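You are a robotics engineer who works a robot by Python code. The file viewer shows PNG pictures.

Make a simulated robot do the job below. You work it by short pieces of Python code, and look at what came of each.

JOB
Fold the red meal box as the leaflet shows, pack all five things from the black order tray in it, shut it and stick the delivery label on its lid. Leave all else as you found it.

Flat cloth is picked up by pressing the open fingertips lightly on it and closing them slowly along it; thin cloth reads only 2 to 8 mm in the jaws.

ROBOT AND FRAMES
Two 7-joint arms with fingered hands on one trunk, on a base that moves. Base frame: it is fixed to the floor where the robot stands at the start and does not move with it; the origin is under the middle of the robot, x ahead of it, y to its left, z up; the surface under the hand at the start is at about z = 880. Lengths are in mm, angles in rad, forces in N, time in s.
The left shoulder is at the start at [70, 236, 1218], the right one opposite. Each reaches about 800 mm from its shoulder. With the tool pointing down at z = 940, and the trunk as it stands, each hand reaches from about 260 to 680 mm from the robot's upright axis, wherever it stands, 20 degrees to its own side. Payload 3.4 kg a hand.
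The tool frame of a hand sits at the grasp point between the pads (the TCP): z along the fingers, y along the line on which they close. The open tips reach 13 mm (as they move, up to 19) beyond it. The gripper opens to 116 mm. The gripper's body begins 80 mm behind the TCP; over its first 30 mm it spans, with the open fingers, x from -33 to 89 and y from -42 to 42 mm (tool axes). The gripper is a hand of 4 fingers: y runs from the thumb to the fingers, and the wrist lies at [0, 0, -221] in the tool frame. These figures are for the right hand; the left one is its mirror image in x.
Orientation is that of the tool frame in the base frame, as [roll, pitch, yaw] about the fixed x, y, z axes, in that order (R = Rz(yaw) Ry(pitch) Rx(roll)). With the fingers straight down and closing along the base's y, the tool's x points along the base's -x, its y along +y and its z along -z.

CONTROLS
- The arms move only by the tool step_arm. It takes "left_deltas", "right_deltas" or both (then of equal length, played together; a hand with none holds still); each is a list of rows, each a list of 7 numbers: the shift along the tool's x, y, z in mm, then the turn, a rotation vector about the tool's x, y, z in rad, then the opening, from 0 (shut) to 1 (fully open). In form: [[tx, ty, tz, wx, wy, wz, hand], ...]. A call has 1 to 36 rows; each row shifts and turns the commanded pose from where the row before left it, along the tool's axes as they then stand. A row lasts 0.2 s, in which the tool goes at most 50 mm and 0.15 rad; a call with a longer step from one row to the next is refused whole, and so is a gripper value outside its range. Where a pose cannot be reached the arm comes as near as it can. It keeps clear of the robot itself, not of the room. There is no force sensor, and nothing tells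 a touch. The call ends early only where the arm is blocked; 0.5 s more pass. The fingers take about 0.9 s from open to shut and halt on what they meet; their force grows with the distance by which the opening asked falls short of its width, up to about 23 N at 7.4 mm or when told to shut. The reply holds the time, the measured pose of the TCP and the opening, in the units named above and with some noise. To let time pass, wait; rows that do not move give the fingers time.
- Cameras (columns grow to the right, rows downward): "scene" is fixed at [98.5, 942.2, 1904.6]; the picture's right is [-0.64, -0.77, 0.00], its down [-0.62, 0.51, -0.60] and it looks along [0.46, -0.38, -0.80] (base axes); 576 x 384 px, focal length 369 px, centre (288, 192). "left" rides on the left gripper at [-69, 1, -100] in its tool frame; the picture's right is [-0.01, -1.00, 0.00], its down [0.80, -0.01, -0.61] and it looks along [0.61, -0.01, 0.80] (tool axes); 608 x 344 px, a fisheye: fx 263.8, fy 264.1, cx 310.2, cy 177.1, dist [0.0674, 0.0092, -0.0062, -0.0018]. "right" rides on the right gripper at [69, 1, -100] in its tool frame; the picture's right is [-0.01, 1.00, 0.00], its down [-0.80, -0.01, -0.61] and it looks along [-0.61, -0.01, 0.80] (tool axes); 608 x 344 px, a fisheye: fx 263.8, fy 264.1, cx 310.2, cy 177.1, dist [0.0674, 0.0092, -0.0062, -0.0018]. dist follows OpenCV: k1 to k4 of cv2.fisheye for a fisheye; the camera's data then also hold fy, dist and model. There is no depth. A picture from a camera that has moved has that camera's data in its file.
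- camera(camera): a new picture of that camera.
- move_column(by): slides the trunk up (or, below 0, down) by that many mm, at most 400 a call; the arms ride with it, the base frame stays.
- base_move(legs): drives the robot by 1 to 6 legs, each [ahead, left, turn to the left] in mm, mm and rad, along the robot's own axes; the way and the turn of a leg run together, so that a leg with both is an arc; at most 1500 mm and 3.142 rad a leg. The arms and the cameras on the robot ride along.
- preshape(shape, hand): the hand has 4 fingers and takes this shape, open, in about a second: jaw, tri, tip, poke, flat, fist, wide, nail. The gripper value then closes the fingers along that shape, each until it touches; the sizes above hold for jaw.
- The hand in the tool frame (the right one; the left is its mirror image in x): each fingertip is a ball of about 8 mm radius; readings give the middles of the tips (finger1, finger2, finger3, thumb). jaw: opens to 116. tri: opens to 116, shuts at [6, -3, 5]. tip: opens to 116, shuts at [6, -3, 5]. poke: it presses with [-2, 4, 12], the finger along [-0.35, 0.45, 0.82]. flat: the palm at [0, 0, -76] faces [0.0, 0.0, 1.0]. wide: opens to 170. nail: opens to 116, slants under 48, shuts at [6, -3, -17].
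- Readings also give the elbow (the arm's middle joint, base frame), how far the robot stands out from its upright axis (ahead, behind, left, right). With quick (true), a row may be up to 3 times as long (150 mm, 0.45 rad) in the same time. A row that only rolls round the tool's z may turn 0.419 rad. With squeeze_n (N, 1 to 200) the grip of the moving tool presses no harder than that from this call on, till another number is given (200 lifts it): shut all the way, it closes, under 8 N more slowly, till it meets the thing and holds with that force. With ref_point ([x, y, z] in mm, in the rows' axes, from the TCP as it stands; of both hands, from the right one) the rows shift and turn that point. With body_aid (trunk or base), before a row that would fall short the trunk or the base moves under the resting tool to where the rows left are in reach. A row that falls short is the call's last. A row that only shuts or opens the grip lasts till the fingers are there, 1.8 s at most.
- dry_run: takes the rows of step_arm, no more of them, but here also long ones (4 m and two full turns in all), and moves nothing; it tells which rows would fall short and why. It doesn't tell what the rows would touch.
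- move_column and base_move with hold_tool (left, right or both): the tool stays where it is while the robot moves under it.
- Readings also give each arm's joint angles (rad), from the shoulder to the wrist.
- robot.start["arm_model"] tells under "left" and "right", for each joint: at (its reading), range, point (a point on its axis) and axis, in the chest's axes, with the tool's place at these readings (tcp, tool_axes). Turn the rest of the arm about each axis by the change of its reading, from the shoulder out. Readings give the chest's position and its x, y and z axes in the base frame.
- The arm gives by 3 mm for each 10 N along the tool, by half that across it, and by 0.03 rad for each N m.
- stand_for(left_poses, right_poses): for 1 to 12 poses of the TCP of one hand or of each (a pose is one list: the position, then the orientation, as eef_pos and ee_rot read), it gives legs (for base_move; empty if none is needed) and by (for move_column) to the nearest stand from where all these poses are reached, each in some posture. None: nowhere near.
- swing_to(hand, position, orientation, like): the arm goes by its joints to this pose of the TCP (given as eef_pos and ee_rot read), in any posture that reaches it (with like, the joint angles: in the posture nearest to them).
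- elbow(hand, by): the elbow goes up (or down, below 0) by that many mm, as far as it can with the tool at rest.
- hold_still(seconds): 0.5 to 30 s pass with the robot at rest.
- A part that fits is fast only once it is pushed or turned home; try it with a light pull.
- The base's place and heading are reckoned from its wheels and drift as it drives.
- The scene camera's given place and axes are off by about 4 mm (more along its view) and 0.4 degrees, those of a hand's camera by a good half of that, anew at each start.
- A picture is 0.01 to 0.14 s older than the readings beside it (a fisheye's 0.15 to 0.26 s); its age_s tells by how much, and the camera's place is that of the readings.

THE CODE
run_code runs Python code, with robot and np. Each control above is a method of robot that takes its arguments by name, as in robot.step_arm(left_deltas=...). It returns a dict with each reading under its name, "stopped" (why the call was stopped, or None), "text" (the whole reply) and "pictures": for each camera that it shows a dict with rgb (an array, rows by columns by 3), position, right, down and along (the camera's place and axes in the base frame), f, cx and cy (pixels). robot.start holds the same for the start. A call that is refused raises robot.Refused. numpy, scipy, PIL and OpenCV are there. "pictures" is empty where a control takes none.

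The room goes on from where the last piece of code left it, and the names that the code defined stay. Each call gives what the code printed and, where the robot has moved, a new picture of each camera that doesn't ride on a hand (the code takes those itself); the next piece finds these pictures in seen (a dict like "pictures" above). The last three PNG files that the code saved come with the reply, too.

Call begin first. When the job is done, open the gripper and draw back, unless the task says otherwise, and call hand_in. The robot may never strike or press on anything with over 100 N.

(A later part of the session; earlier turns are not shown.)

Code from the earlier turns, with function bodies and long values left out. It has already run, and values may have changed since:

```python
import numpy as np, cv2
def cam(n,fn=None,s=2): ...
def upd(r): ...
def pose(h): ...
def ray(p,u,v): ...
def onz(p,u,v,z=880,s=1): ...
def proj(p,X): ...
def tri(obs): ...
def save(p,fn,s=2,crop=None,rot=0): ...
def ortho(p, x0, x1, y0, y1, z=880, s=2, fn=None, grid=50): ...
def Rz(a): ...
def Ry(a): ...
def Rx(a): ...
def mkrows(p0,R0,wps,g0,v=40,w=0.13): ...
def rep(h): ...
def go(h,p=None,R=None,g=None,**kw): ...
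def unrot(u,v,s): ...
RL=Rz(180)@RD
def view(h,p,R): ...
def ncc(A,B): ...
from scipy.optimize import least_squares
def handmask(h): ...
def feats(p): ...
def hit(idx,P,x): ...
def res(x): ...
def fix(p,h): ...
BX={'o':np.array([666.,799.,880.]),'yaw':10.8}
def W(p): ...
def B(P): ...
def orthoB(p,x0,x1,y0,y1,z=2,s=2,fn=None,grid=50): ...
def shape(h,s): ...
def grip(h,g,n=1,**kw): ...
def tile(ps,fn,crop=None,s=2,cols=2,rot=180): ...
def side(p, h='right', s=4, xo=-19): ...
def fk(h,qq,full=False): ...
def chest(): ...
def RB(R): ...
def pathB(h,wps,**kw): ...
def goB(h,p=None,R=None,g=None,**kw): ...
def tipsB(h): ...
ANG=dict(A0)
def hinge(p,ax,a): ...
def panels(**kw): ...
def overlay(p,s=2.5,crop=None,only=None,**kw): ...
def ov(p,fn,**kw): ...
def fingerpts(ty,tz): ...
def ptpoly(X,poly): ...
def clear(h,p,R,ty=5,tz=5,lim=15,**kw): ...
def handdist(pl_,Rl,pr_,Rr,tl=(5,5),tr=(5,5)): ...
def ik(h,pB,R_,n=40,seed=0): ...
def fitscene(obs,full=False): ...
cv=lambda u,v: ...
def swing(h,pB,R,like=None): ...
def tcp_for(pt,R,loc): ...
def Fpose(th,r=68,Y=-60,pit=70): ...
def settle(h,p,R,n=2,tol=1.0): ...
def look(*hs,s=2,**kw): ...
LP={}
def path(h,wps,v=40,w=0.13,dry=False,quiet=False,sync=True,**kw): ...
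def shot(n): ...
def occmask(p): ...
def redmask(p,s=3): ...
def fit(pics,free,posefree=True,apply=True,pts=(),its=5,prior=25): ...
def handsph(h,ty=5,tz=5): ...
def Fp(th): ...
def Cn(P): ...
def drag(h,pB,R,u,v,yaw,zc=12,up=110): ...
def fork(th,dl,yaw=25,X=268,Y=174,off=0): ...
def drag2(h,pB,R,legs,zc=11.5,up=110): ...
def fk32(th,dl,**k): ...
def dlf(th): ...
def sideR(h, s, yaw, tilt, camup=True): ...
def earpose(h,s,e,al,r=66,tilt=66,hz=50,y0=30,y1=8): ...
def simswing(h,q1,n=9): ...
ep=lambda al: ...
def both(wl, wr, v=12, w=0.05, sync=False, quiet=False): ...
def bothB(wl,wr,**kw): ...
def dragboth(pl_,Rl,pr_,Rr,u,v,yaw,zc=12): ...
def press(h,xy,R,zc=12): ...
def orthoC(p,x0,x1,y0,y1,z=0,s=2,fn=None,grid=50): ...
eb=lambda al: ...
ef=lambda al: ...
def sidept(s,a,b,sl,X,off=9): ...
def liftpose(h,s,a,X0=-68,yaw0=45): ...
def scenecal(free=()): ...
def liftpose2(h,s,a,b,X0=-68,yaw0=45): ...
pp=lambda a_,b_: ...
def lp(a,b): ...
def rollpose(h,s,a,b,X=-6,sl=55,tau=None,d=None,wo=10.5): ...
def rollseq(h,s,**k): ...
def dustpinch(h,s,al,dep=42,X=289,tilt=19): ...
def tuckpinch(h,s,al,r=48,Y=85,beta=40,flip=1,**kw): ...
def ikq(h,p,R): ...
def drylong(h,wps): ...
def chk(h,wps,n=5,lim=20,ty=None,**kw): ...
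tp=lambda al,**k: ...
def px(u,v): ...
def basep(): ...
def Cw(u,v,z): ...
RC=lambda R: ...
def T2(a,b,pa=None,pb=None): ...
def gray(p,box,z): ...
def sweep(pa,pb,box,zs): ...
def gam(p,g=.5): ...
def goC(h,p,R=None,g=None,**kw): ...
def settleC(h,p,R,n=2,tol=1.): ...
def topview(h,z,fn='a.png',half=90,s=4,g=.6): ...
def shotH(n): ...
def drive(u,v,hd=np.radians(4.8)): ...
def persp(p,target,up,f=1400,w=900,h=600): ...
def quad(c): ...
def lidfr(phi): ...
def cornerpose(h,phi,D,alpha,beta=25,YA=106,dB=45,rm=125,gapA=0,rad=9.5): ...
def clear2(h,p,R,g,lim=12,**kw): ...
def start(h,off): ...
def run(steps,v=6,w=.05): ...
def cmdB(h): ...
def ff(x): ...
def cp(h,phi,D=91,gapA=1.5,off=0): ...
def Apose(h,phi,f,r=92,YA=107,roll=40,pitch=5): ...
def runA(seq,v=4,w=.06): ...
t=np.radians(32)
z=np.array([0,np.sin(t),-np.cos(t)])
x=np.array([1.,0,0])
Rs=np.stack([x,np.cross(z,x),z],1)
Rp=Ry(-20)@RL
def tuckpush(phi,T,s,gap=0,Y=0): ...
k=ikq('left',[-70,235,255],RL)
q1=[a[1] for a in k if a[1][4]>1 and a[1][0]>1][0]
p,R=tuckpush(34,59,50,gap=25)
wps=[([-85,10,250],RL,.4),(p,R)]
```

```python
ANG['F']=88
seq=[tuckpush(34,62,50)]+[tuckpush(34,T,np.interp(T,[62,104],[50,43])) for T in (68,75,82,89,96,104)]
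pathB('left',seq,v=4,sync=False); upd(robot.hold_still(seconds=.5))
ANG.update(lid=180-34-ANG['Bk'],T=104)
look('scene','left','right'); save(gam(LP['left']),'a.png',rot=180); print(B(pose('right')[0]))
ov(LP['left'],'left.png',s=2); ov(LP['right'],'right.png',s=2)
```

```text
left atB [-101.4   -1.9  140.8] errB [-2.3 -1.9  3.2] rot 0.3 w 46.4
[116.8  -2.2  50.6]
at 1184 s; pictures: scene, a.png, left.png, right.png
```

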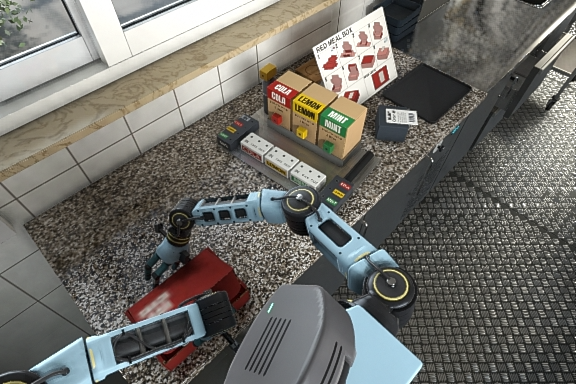

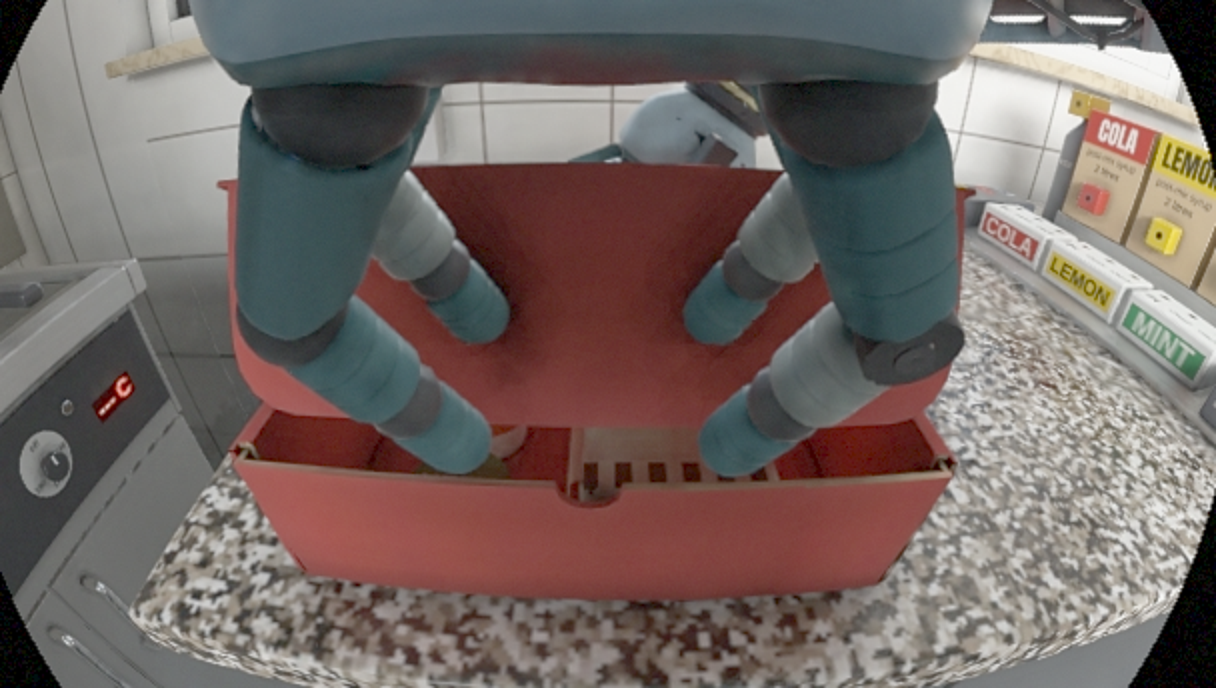

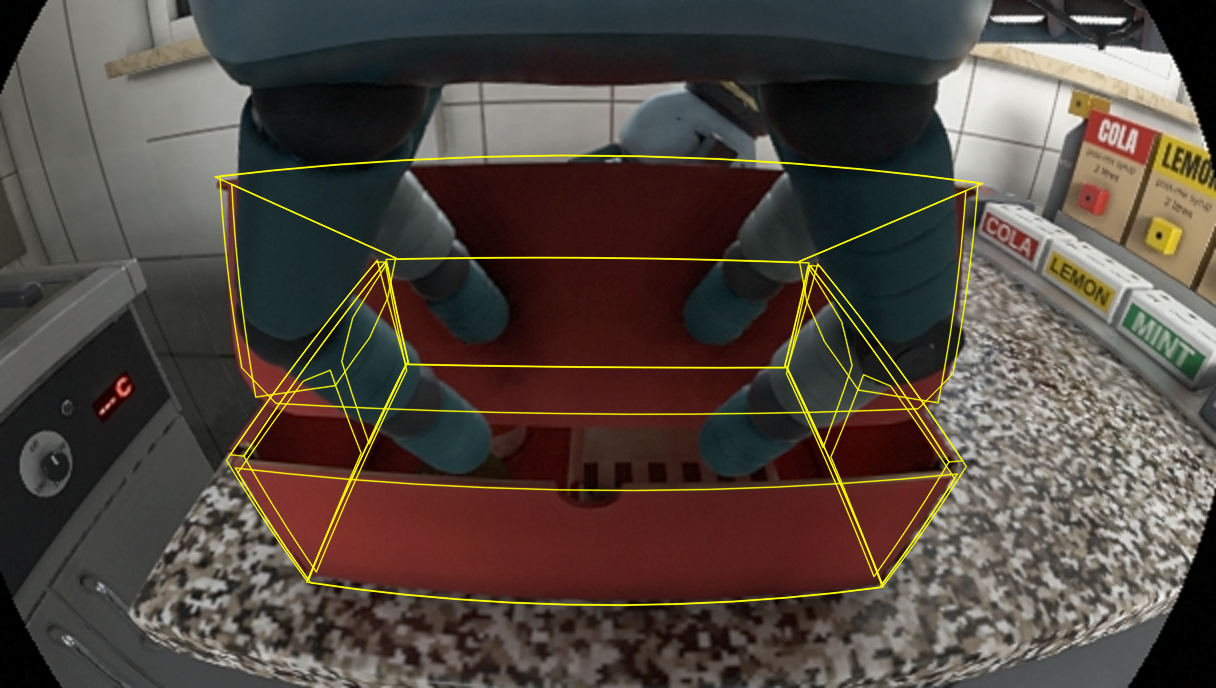

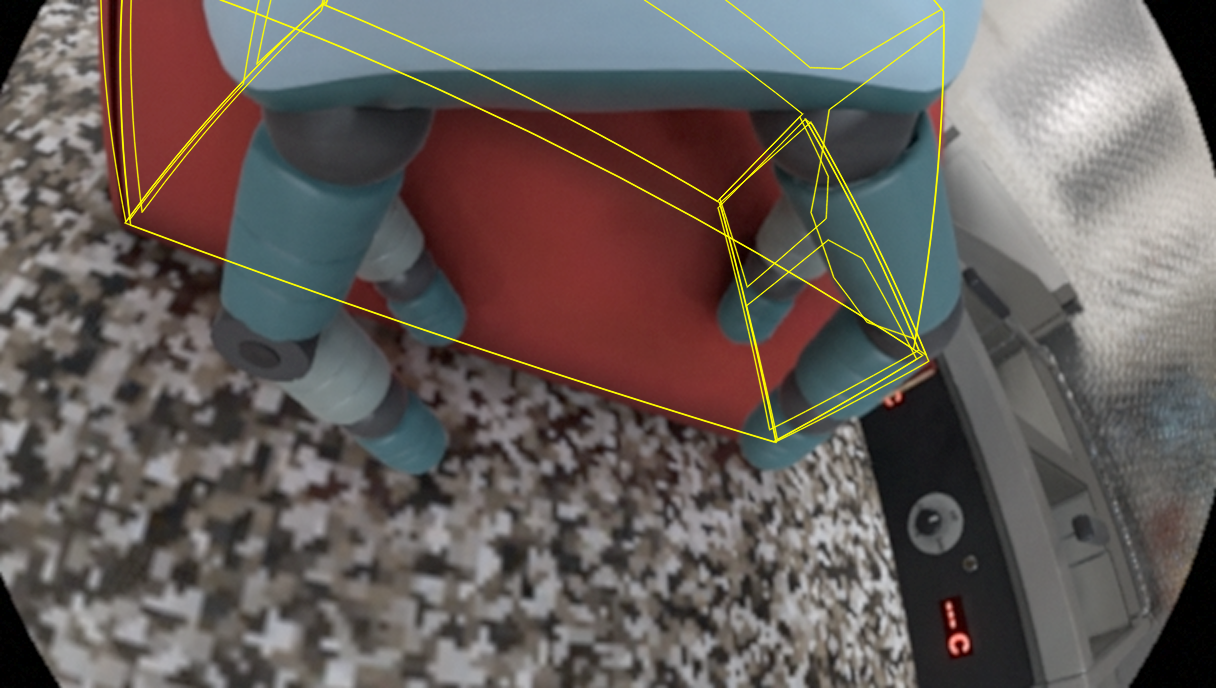

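```python
def tuckstate(p,wall,bot,crease,tip):
    w=B(onz(p,*unrot(*wall,2),z=880+81)); b=B(onz(p,*unrot(*bot,2),z=880)); hx=b[0]+174.5
    def f(x):
        ph,T=np.radians(x); c=np.array([hx-171*np.cos(ph),0,81+171*np.sin(ph)]); t=c+76*np.array([-np.cos(T-ph),0,-np.sin(T-ph)]); f.c,f.t=c,t
        return [proj(p,W(c))[1]-unrot(*crease,2)[1],proj(p,W(t))[1]-unrot(*tip,2)[1]]
    so=least_squares(f,[33,100]); f(so.x); print('wall top',w,'bottom',b,'phi,T',so.x,'crease',f.c,'tip',f.t); return so.x
tuckstate(LP['left'],(640,483),(620,599),(600,163),(600,427)); print(tipsB('left'))
```

```text
wall top [-86.3 -13.9  81. ] bottom [-83.1 -10.7   0. ] phi,T [32.8 96.3] crease [-52.4   0.  173.5] tip [-86.2   0.  105.5]
[[-118.1  -32.5  129.1]
 [ -81.8  -32.9  142.2]
 [ -80.9   30.   142.2]
 [-117.7   28.6  130. ]]
at 1184 s; pictures: none, as the robot has not moved
```

```python
BX['o']=W([4,0,0])
seq=[tuckpush(34,103,43),tuckpush(33,107,43),tuckpush(30,107,43),tuckpush(27.5,107,43)]
pathB('left',seq,v=3,sync=False); upd(robot.hold_still(seconds=.5))
ANG.update(lid=180-27-ANG['Bk'],T=104)
look('left'); save(gam(LP['left']),'a.png',rot=180); print(B(pose('right')[0]),tipsB('left'))
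```

```text
left atB [-104.    -0.8  119.6] errB [-1.5 -0.8  2. ] rot 0.3 w 46.7
[112.5  -1.4  51.6] [[-121.2  -31.2  107.4]
 [ -84.7  -32.6  121.4]
 [ -83.9   31.3  120.6]
 [-120.8   29.9  108.5]]
at 1187 s; pictures: scene, left.png, a.png
```

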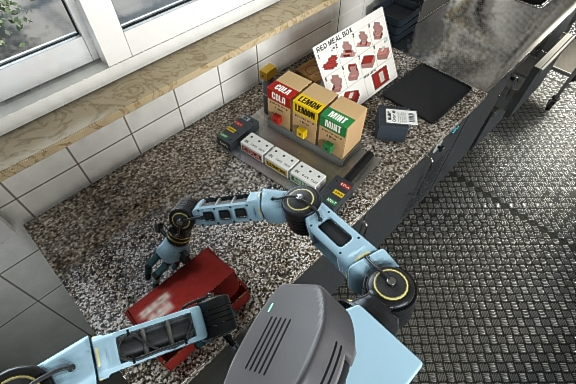

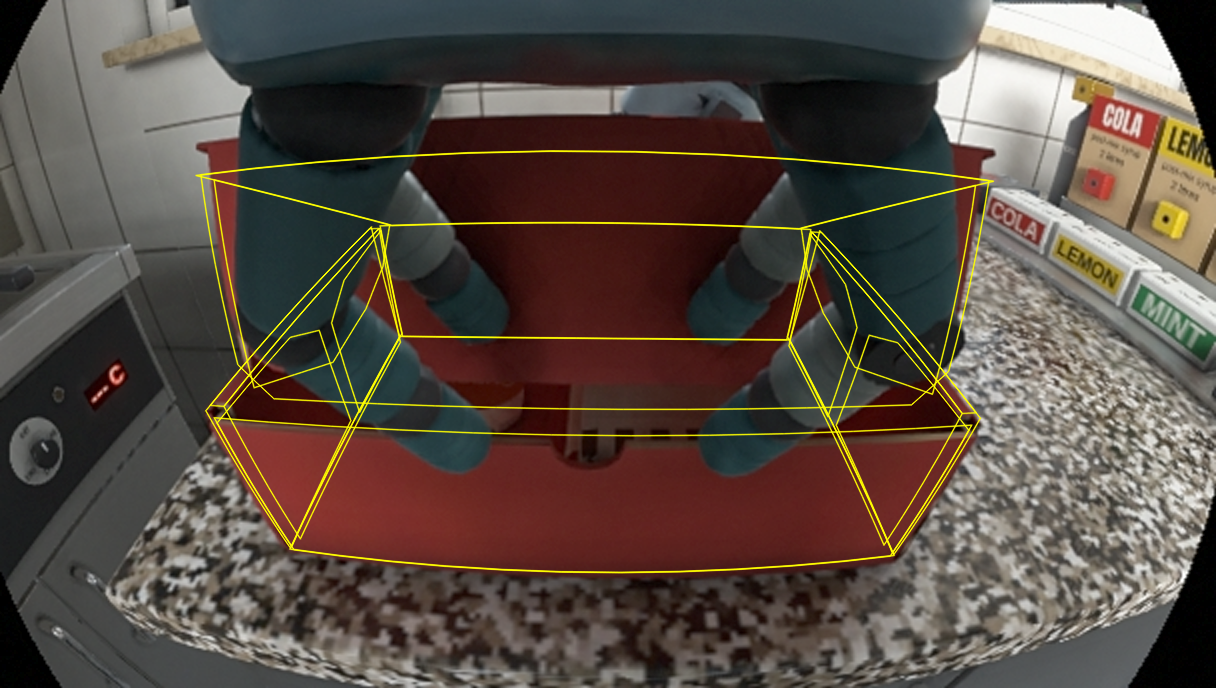

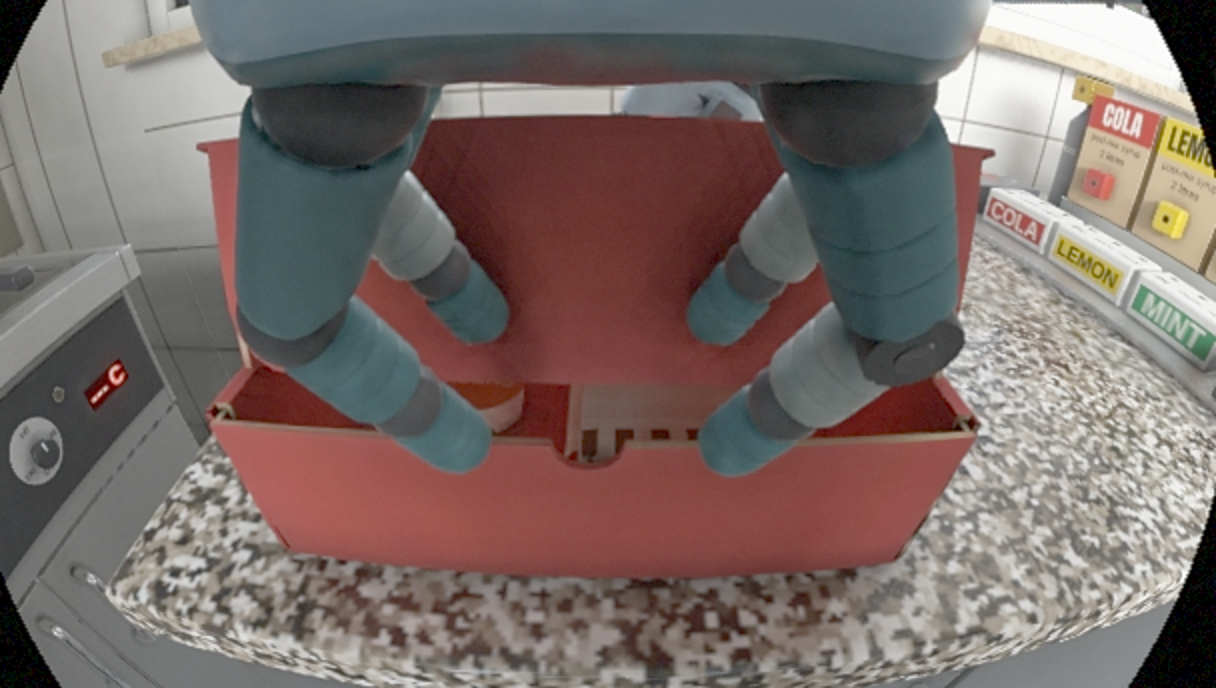

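```python
x=tuckstate(LP['left'],(650,442),(620,577),(600,116),(600,384))
seq=[tuckpush(32,T,52) for T in (100,92,84,76,68)]+[tuckpush(32,68,52,gap=30)]
pathB('left',seq,v=6,sync=False); upd(robot.hold_still(seconds=.5))
ANG.update(lid=180-32-ANG['Bk'],T=70); LP['left']=shot('left'); LP['scene']=shot('scene')
fit([LP['left']],['F','lid','T'],its=7,prior=5,apply=False)
ov(LP['left'],'left.png',s=2)
GT=.5
def twopush(phi,T,s,gapL=0,gapT=0):
    o,er,en=lidfr(phi); t=np.radians(T); L=2*(8+58*GT); rad=10.2
    b=np.array([170+s*np.cos(t)+(rad+gapT)*np.sin(t),s*np.sin(t)-(rad+gapT)*np.cos(t)]); an=-rad-gapL; a=np.array([b[0]-np.sqrt(L*L-(b[1]-an)**2),an])
    A,Bp=o+er*a[0]+en*a[1],o+er*b[0]+en*b[1]; y=(A-Bp)/L; x=np.array([0,-1.,0]); z=np.cross(x,y)
    if z[2]>0: y=-y; z=-z
    twopush.a=a; return (A+Bp)/2-5*z,np.stack([x,y,z],1)
for phi,T,s_ in ((32,70,46),(32,88,43),(32,104,40),(25,104,40),(19,100,40)):
    p,R=twopush(phi,T,s_); print(phi,T,p,R[:,2],twopush.a,clear2('left',p,R,GT,lid=180-phi-ANG['Bk'],T=T,lim=15),[(round(a[0],2),np.round(a[1],1).tolist()) for a in ikq('left',p,R)[:2]])
```

```text
wall top [-92.2 -17.4  81. ] bottom [-88.2 -11.7   0. ] phi,T [ 30.2 105.5] crease [-61.4   0.  167.1] tip [-80.7   0.   93.6]
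left atB [-143.3   -0.8  173.1] errB [ 0.4 -0.8  1.6] rot 0.4 w 46.2
fit d [-2.5  1.1 -0.5] {'F': '88.0±5.0', 'lid': '55.6±0.2', 'T': '82.1±1.0'} n [65] med 0.56
32 70 [-65.5   0.  162.7] [ 0.2 -0.  -1. ] [140.7 -10.2] lid 1t, T 1t [(np.float64(0.47), [1.9, 0.4, -1.8, 2.0, -1.5, 1.4, 1.6]), (np.float64(0.47), [1.9, 0.4, -1.7, 2.0, 1.6, -1.4, -1.5])]
32 88 [-56.2   0.  155. ] [ 0.2 -0.  -1. ] [129.9 -10.2] lid 1t, T 1t [(np.float64(0.46), [1.9, 0.4, -1.8, 2.1, -1.6, 1.4, 1.7]), (np.float64(0.46), [1.9, 0.4, -1.8, 2.1, 1.5, -1.4, -1.5])]
32 104 [-45.4   0.  149.1] [ 0.2 -0.  -1. ] [117.1 -10.2] lid 1t, T 1t, T 13f [(np.float64(0.52), [1.9, 0.4, -1.8, 2.0, -1.6, 1.4, 1.6]), (np.float64(0.52), [1.8, 0.4, -1.8, 2.0, 1.5, -1.4, -1.5])]
25 104 [-52.7   0.  132.6] [ 0.3 -0.  -0.9] [117.1 -10.2] lid 1t, T 1t, T 13f [(np.float64(0.41), [1.9, 0.4, -1.8, 2.1, -1.8, 1.4, 1.8]), (np.float64(0.4), [1.8, 0.4, -1.8, 2.1, 1.4, -1.4, -1.4])]
19 100 [-59.9   0.  118.9] [ 0.4 -0.  -0.9] [119.8 -10.2] F 9t, lid 1t, T 1t, T 14f [(np.float64(0.32), [1.8, 0.4, -1.9, 2.2, -1.9, 1.4, 1.9]), (np.float64(0.32), [1.8, 0.4, -1.8, 2.2, 1.2, -1.4, -1.3])]
at 1191 s; pictures: scene, left.png
```

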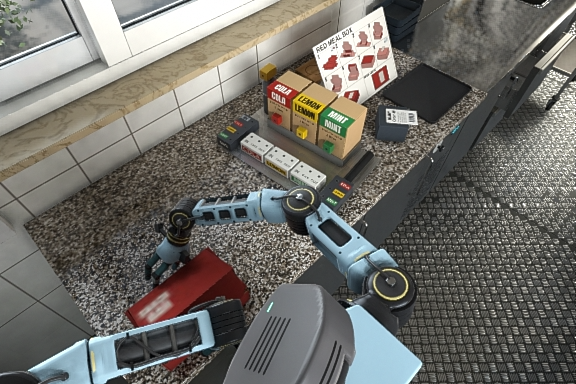

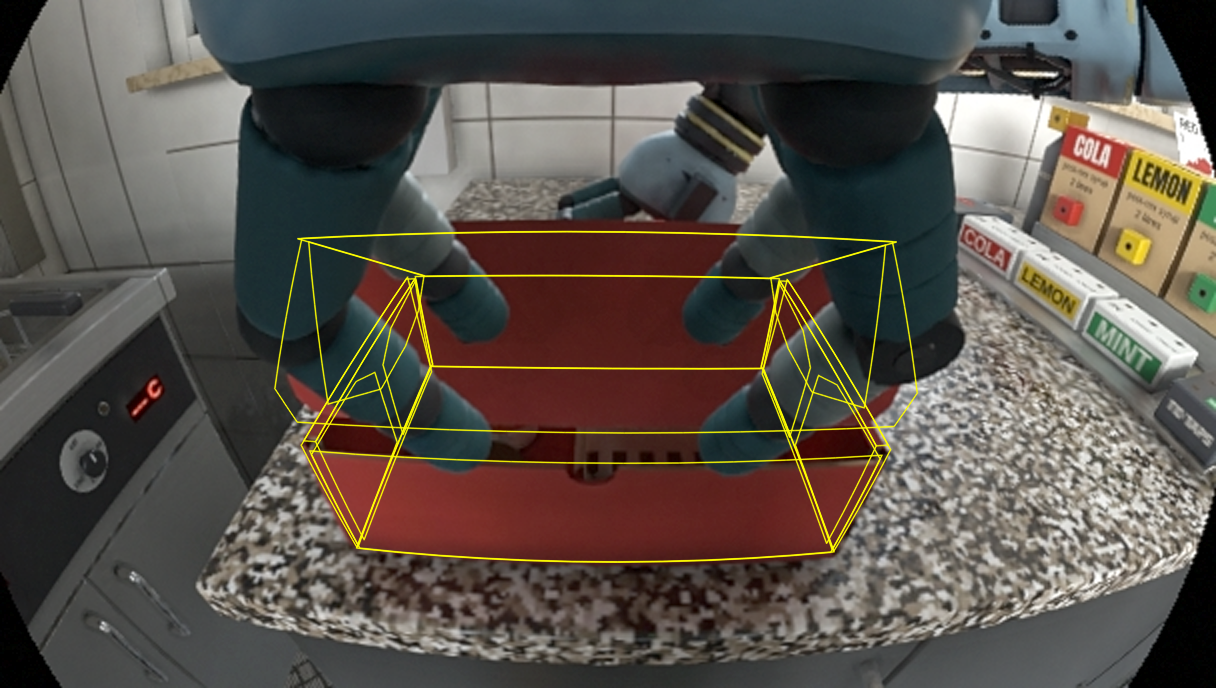

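```python
BX['o']=W([-1.5,0,0]); ANG.update(lid=180-34-ANG['Bk'],T=80)
p,R=twopush(34,78,45,gapL=3,gapT=3)
wps=[([-110,0,235],Ry(-10)@RL,GT),(p-65*R[:,2],R),(p-15*R[:,2],R)]
chk('left',wps,lim=15,ty=37); print(handdist(*wps[1],*cmdB('right'),tl=(37,5),tr=(43,5)),handdist(*twopush(25,104,40),*cmdB('right'),tl=(37,5),tr=(43,5)))
assert drylong('left',[w[:2] for w in wps]+[twopush(*a) for a in ((34,80,45),(33,104,40),(25,104,40),(19,100,40))])
pathB('left',wps,v=15,w=.12); settle('left',*wps[-1])
look('scene','left')
```

```text
seg 0 ['', '', '', '', '']
 seg 1 ['', '', '', '', '']
 seg 2 ['', '', '', '', 'lid 15t']
108.38679989048299 68.75148969357592
every row is in reach
left atB [-65.3  -0.8 182.5] errB [ 0.1 -0.8 -0.1] rot 0.2 w 57.4
at 1197 s; pictures: scene, s.png, left.png
```

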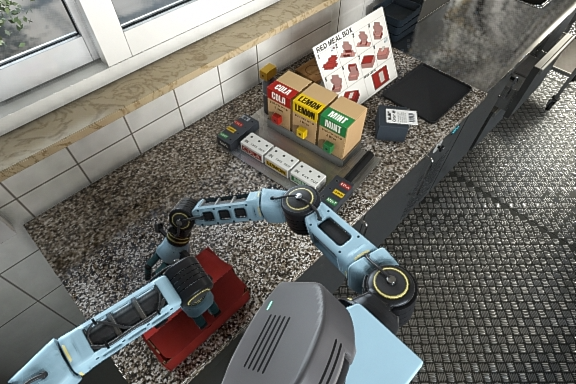

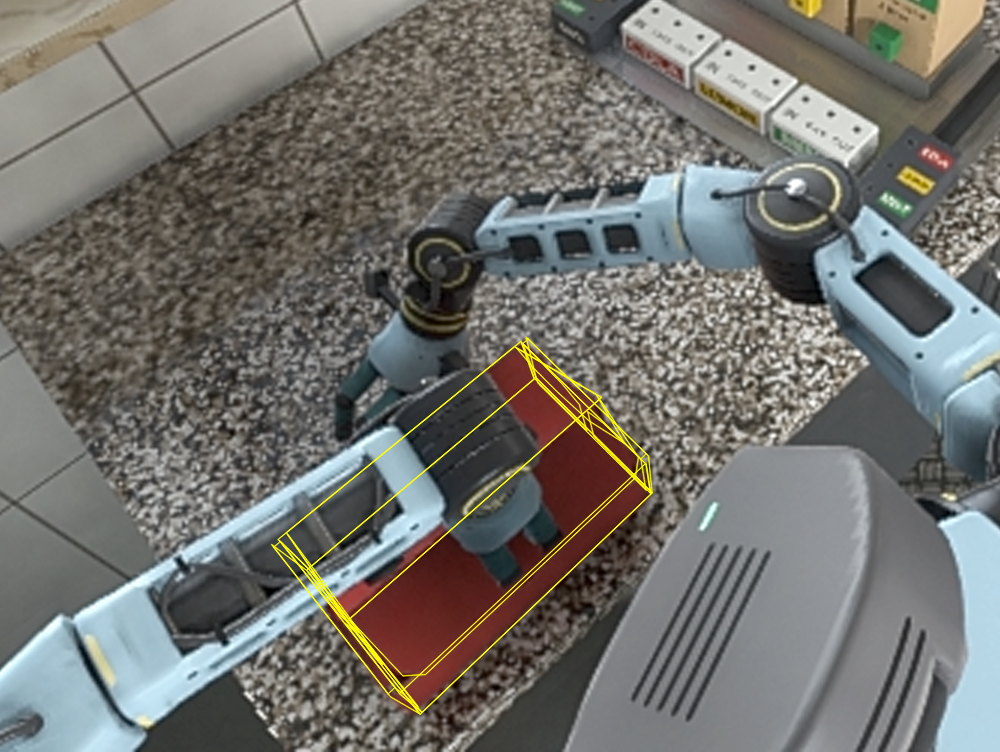

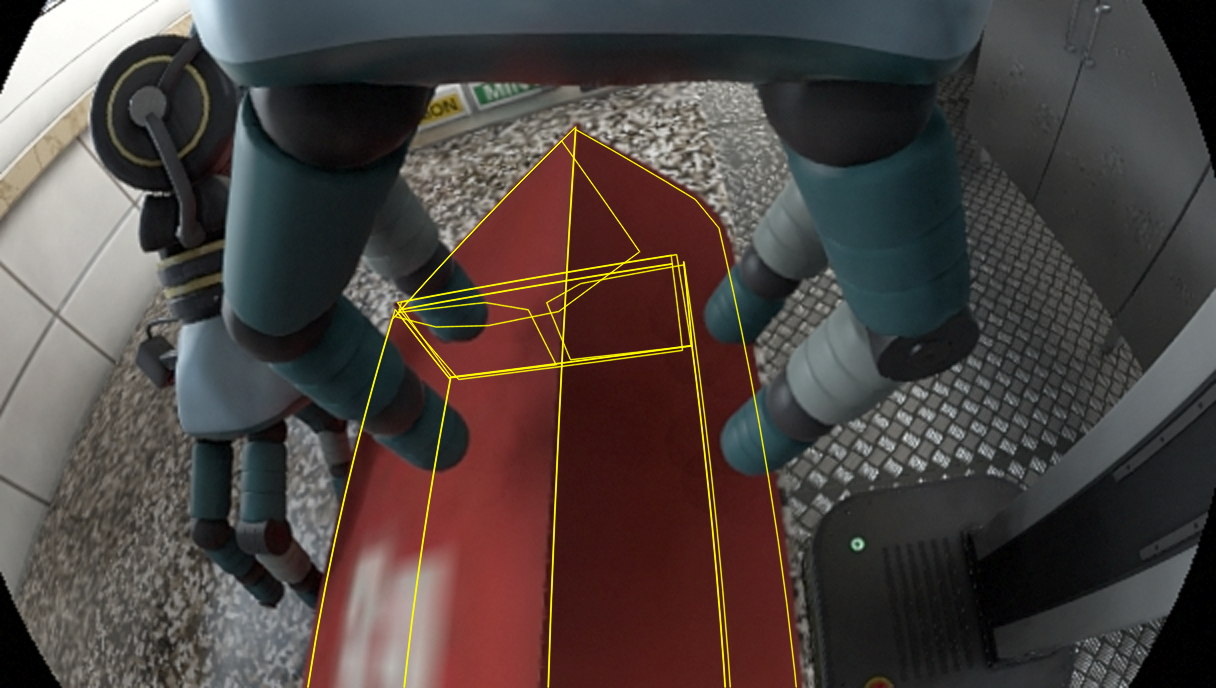

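```python
seq=[twopush(34,80,45,gapL=2,gapT=2),twopush(34,86,44,gapL=2),twopush(34,92,43,gapL=2),twopush(33.5,98,41.5,gapL=1.5),twopush(33,104,40,gapL=1),twopush(30,104,40),twopush(27,104,40)]
pathB('left',seq,v=4,w=.05,sync=False); upd(robot.hold_still(seconds=.5))
ANG.update(lid=180-27-ANG['Bk'],T=104)
look('left'); save(gam(LP['left']),'a.png',rot=180); print(B(pose('right')[0]),tipsB('left'))
```

```text
left atB [-51.3  -0.9 139.6] errB [-0.5 -0.9  2.2] rot 0.4 w 58.8
[113.9  -1.   51.4] [[-85.1  17.9 124. ]
 [-85.  -19.1 123.6]
 [-13.5 -19.9 145.9]
 [-14.5  17.3 146.1]]
at 1202 s; pictures: scene, left.png, a.png
```

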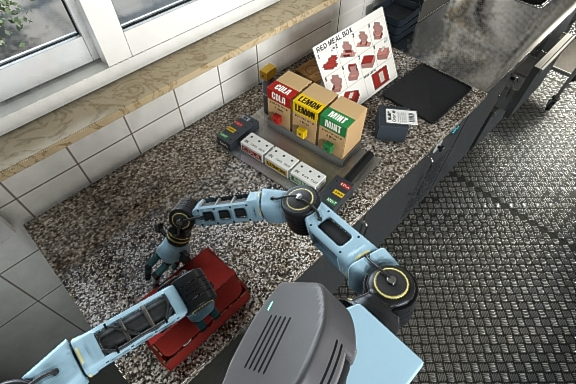

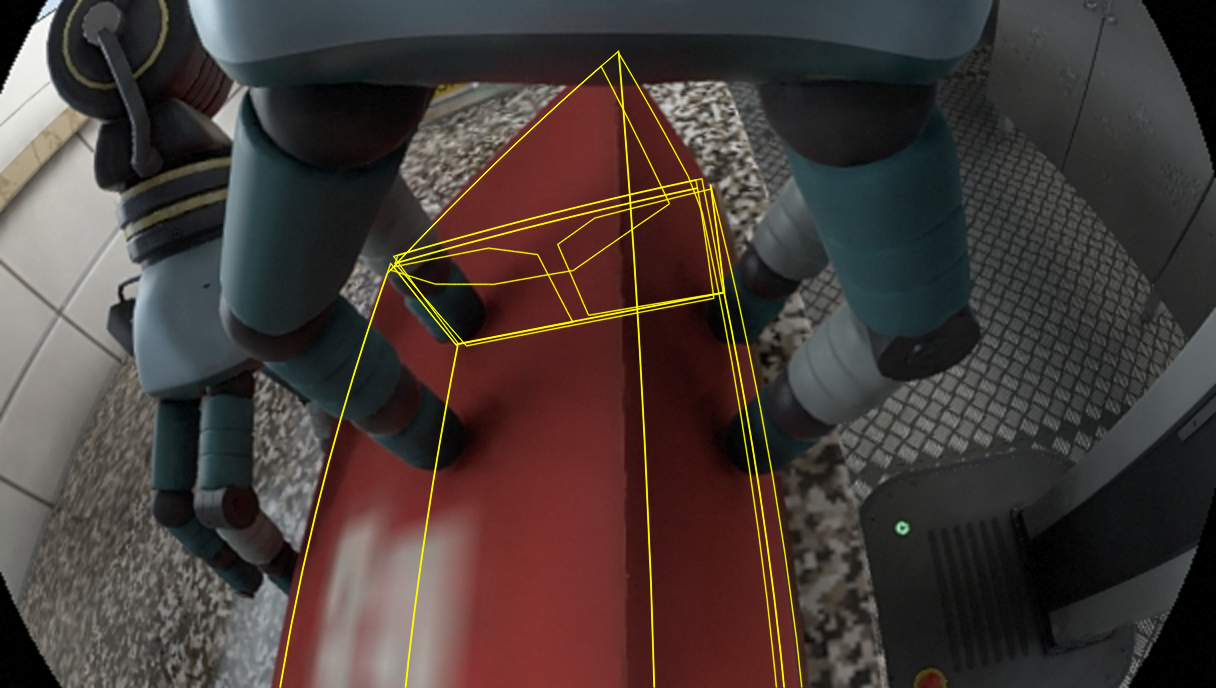

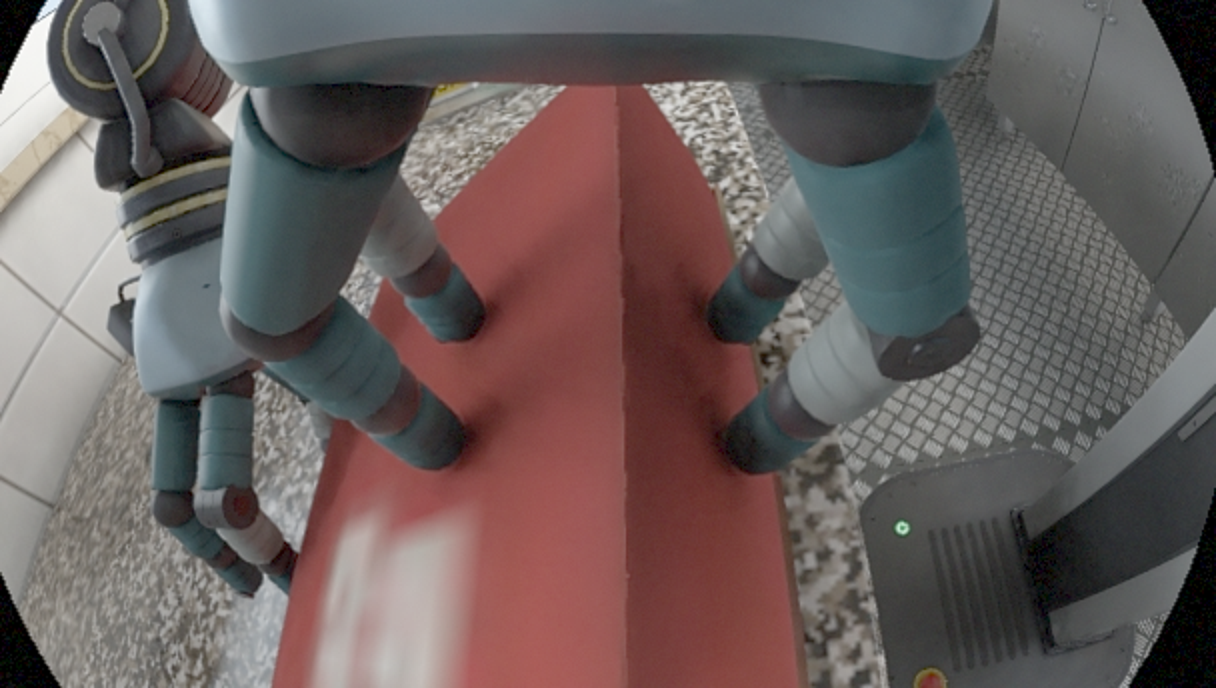

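```python
p=LP['left']; print(B(p['position']))
save(gam(p,.45),'a.png',s=8,crop=(170,0,300,110),rot=180)
print('wall edge',B(onz(p,*unrot(793,600,2),z=961)),B(onz(p,*unrot(800,600,2),z=961)))
print('crease',[B(onz(p,*unrot(627,600,2),z=880+z)) for z in (158,161,164)],'hinge',B(onz(p,*unrot(283,620,2),z=961)))
print('tip',[B(onz(p,*unrot(790,600,2),z=880+z)) for z in (86,90,94)])
```

```text
[-81.2  70.9 235.9]
wall edge [-89.7  49.   81. ] [-91.6  49.3  81. ]
crease [array([-62. ,  57.6, 158. ]), array([-62.8,  58.1, 161. ]), array([-63.5,  58.6, 164. ])] hinge [91.2 55.3 81. ]
tip [array([-88.6,  49.6,  86. ]), array([-88.4,  50.2,  90. ]), array([-88.2,  50.8,  94. ])]
at 1202 s; pictures: a.png
```

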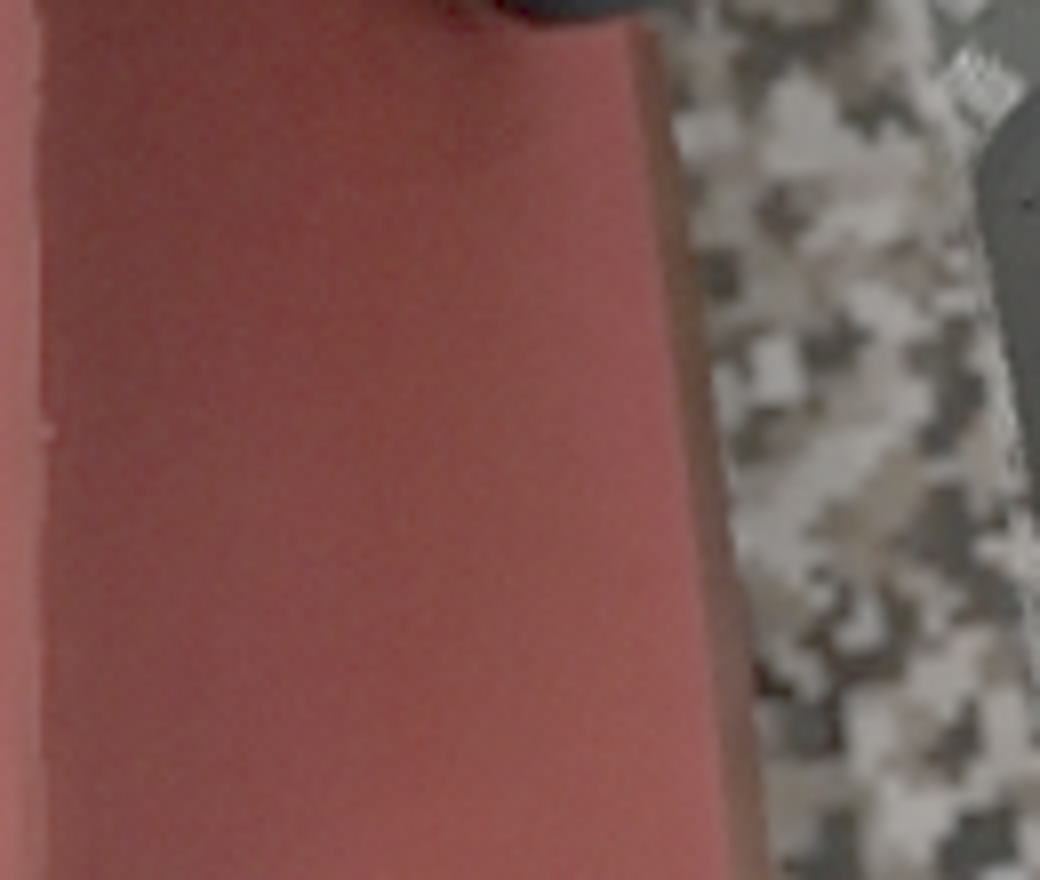

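```python
BX['o']=W([3,0,0])
pathB('left',[twopush(27,104.5,40),twopush(25,104.5,40),twopush(23,104,40)],v=2.5,w=.05,sync=False); upd(robot.hold_still(seconds=.5))
ANG.update(lid=180-23-ANG['Bk'],T=103)
look('left'); p=LP['left']; save(gam(p,.45),'a.png',s=8,crop=(170,0,300,110),rot=180); print(B(pose('right')[0]),tipsB('left'))
```

```text
left atB [-56.5  -0.4 128.4] errB [-2.1 -0.4  0.6] rot 0.3 w 57.7
[111.   -1.   51.5] [[-89.   18.1 110.4]
 [-88.9 -18.9 110. ]
 [-20.7 -20.9 137.7]
 [-20.   18.2 137.6]]
at 1205 s; pictures: scene, left.png, a.png
```

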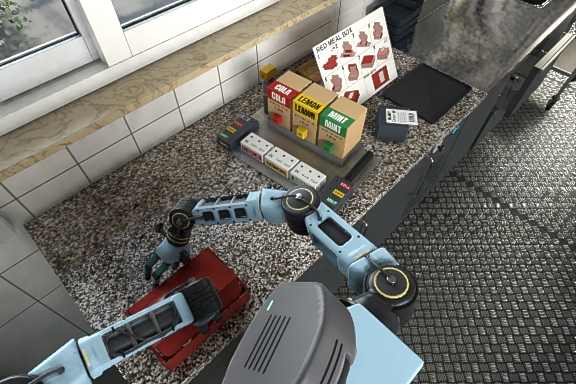

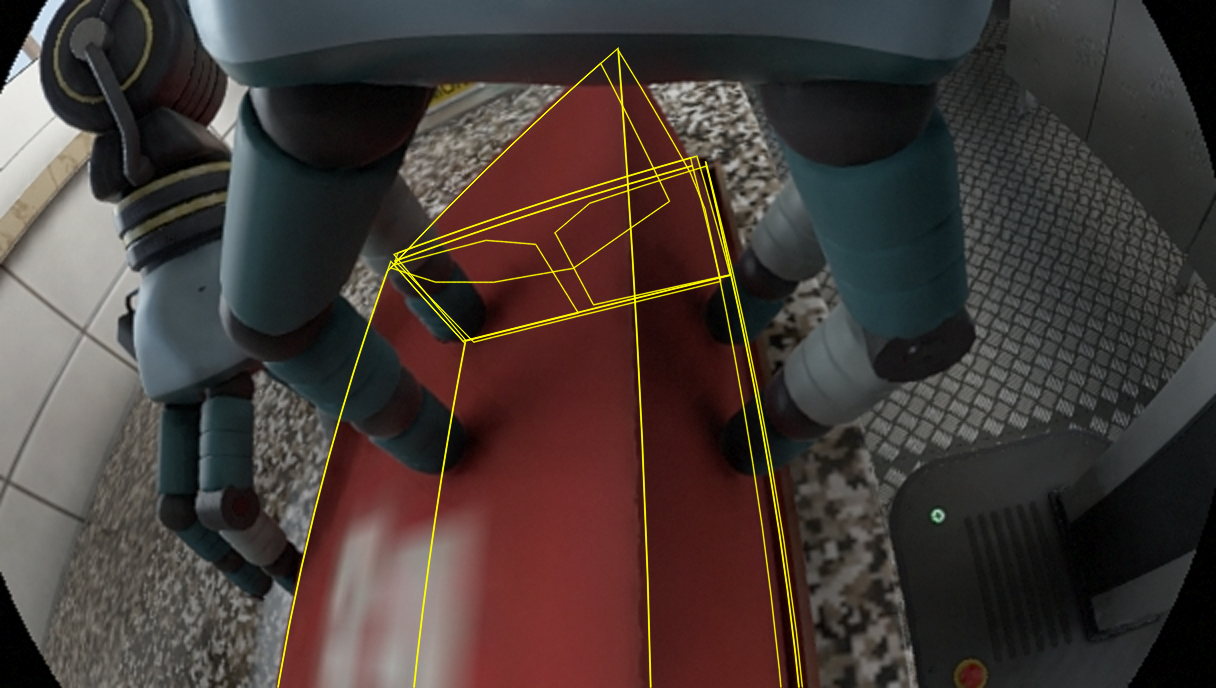

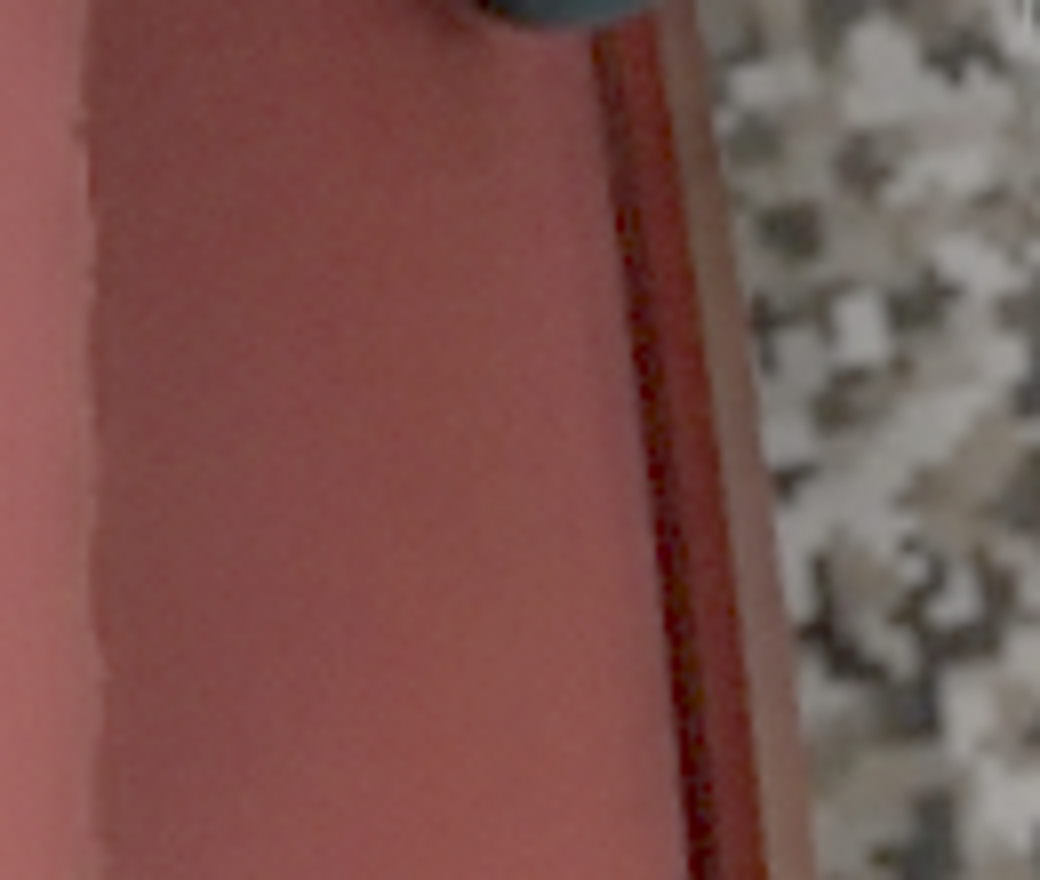

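```python
pathB('left',[twopush(20.5,102,40),twopush(18.5,100,39)],v=3,w=.05,sync=False)
p,R=cmdB('left'); locs=[np.array([0,y*(8+58*GT),5.]) for y in(1,-1)]; loc=max(locs,key=lambda t:(p+R@t)[0]); rA=twopush.a[0]; t0=np.degrees(np.arcsin(R[0,2])); print(rA,t0)
def lidpress(phi,tilt,r=None,gap=0):
    o,er,en=lidfr(phi); Rr_=Ry(t0-tilt)@R; return o+er*(r or rA)-en*(10.2+gap)-Rr_@loc,Rr_
seq=[lidpress(18,18),lidpress(17,10),lidpress(15,0),lidpress(11,-6),lidpress(6,-6)]
for (ph,q) in zip((18,17,15,11,6),seq): print(ph,q[0],clear2('left',*q,GT,lid=180-ph-ANG['Bk'],T=90+ph/2,lim=12),handdist(*q,*cmdB('right'),tl=(37,5),tr=(43,5)))
pathB('left',seq[:3],v=4,w=.05,sync=False); upd(robot.hold_still(seconds=.5))
ANG.update(lid=180-15-ANG['Bk'],T=95)
look('scene','left'); save(gam(LP['left']),'a.png',rot=180)
```

```text
left atB [-61.7  -1.  118.6] errB [-1.9 -1.   0.6] rot 0.3 w 59.1
119.06957576273945 24.405675574165983
18 [-61.1  -0.  121.1] lid 1t, T 5t 73.18354001935921
17 [-62.5  -0.  124.4] lid 1t, T 9t 67.74973844564136
15 [-63.7  -0.  127. ] lid 1t 60.53035015909394
11 [-65.5  -0.  122.9] lid 1t 57.69543873195623
6 [-67.9  -0.  112.7] lid 1t 60.303647876366426
left atB [-64.7  -1.  128.1] errB [-1.  -1.   1.1] rot 0.4 w 58.0
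at 1209 s; pictures: scene, s.png, left.png, a.png
```

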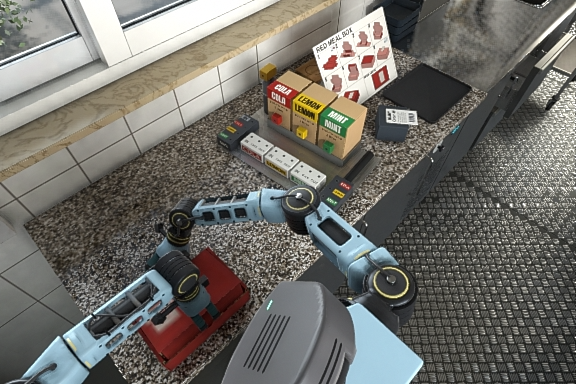

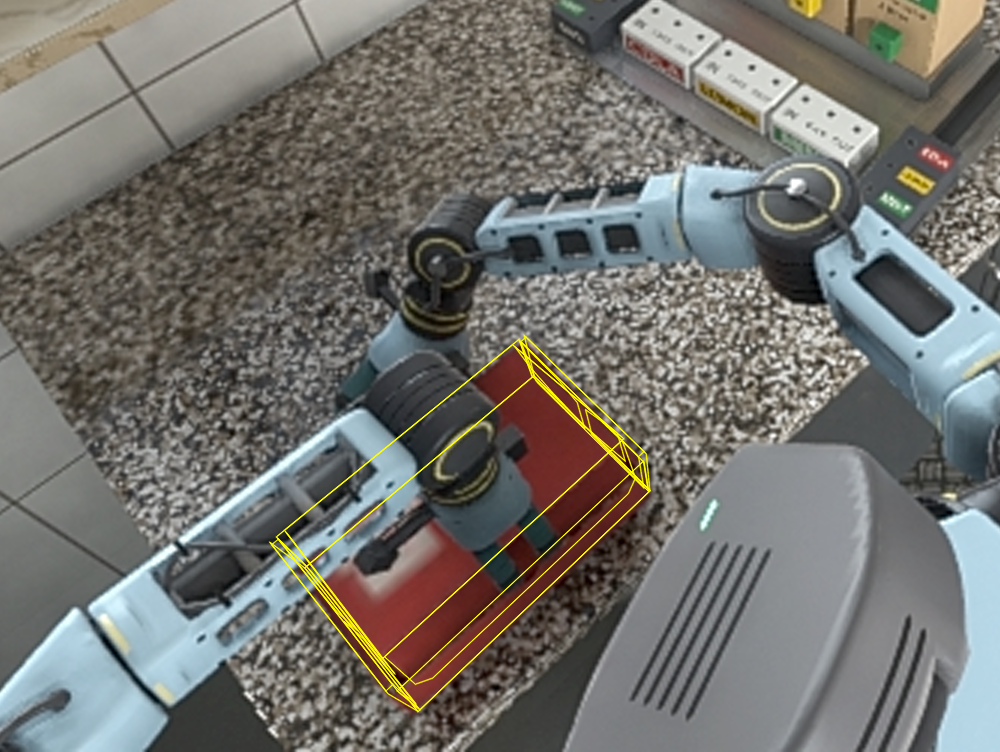

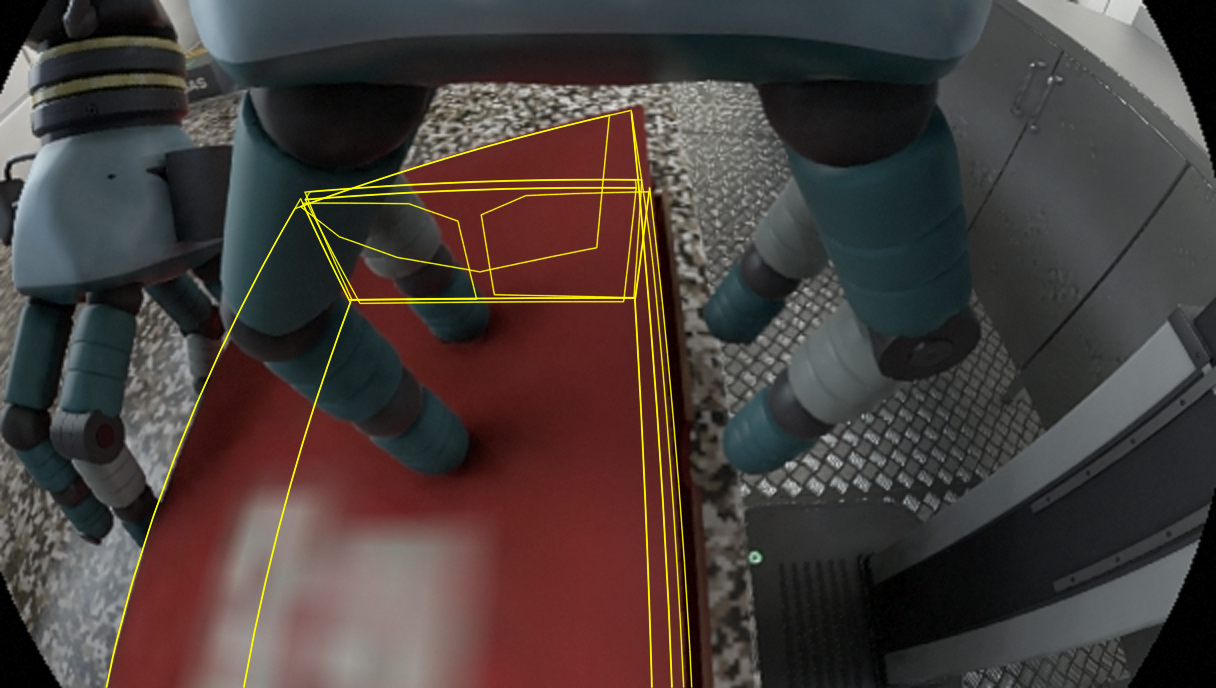

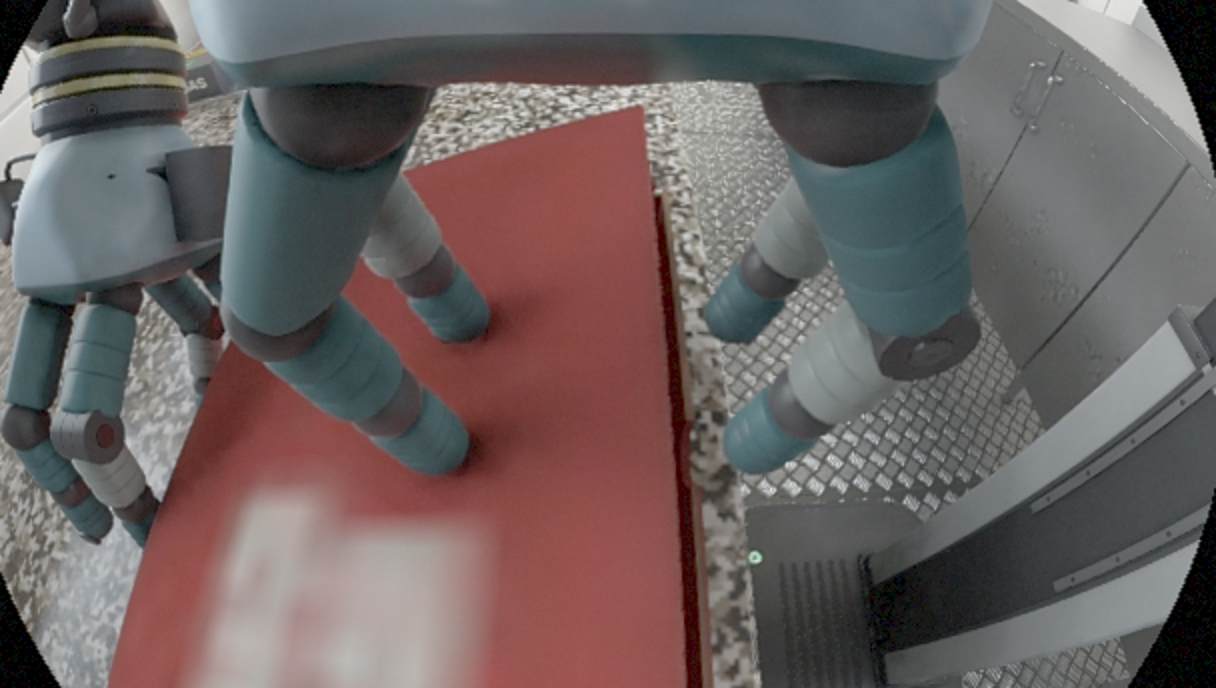

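```python
pathB('right',[([138,0,56],Rs),([140,-130,160],Rs),([40,-250,200],Rs)],v=20,sync=False)
pathB('left',seq[3:],v=4,w=.05,sync=False)
for ph in (3,1,-.5,-2,-3.2):
    q=lidpress(ph,-6); pathB('left',[q],v=3,sync=False,quiet=True); upd(robot.hold_still(seconds=.5)); print(ph,B(pose('left')[0])-q[0],tipsB('left')[:,2])
ANG.update(lid=180-0-ANG['Bk'],T=88)
look('scene','left','right'); save(gam(LP['left']),'left.png',rot=180); save(gam(LP['right']),'right.png',rot=180)
```

```text
right atB [  39.  -250.1  197.9] errB [-1.  -0.1 -2.1] rot 0.4 w 69.7
left atB [-68.4  -0.3 113.9] errB [-0.5 -0.3  1.2] rot 0.5 w 57.1
3 [-2.  -2.4  1.6] [106.9 108.   99.8  99.5]
1 [-1.9 -2.3  1.5] [102.6 103.7  95.3  95.1]
-0.5 [-0.4 -1.7 -0.2] [97.7 98.9 90.  91.1]
-2 [-0.5 -0.6  1.1] [96.  97.  88.  89.4]
-3.2 [-0.8 -2.1  2.8] [94.9 95.8 88.7 88.9]
at 1223 s; pictures: scene, s.png, left.png, right.png
```

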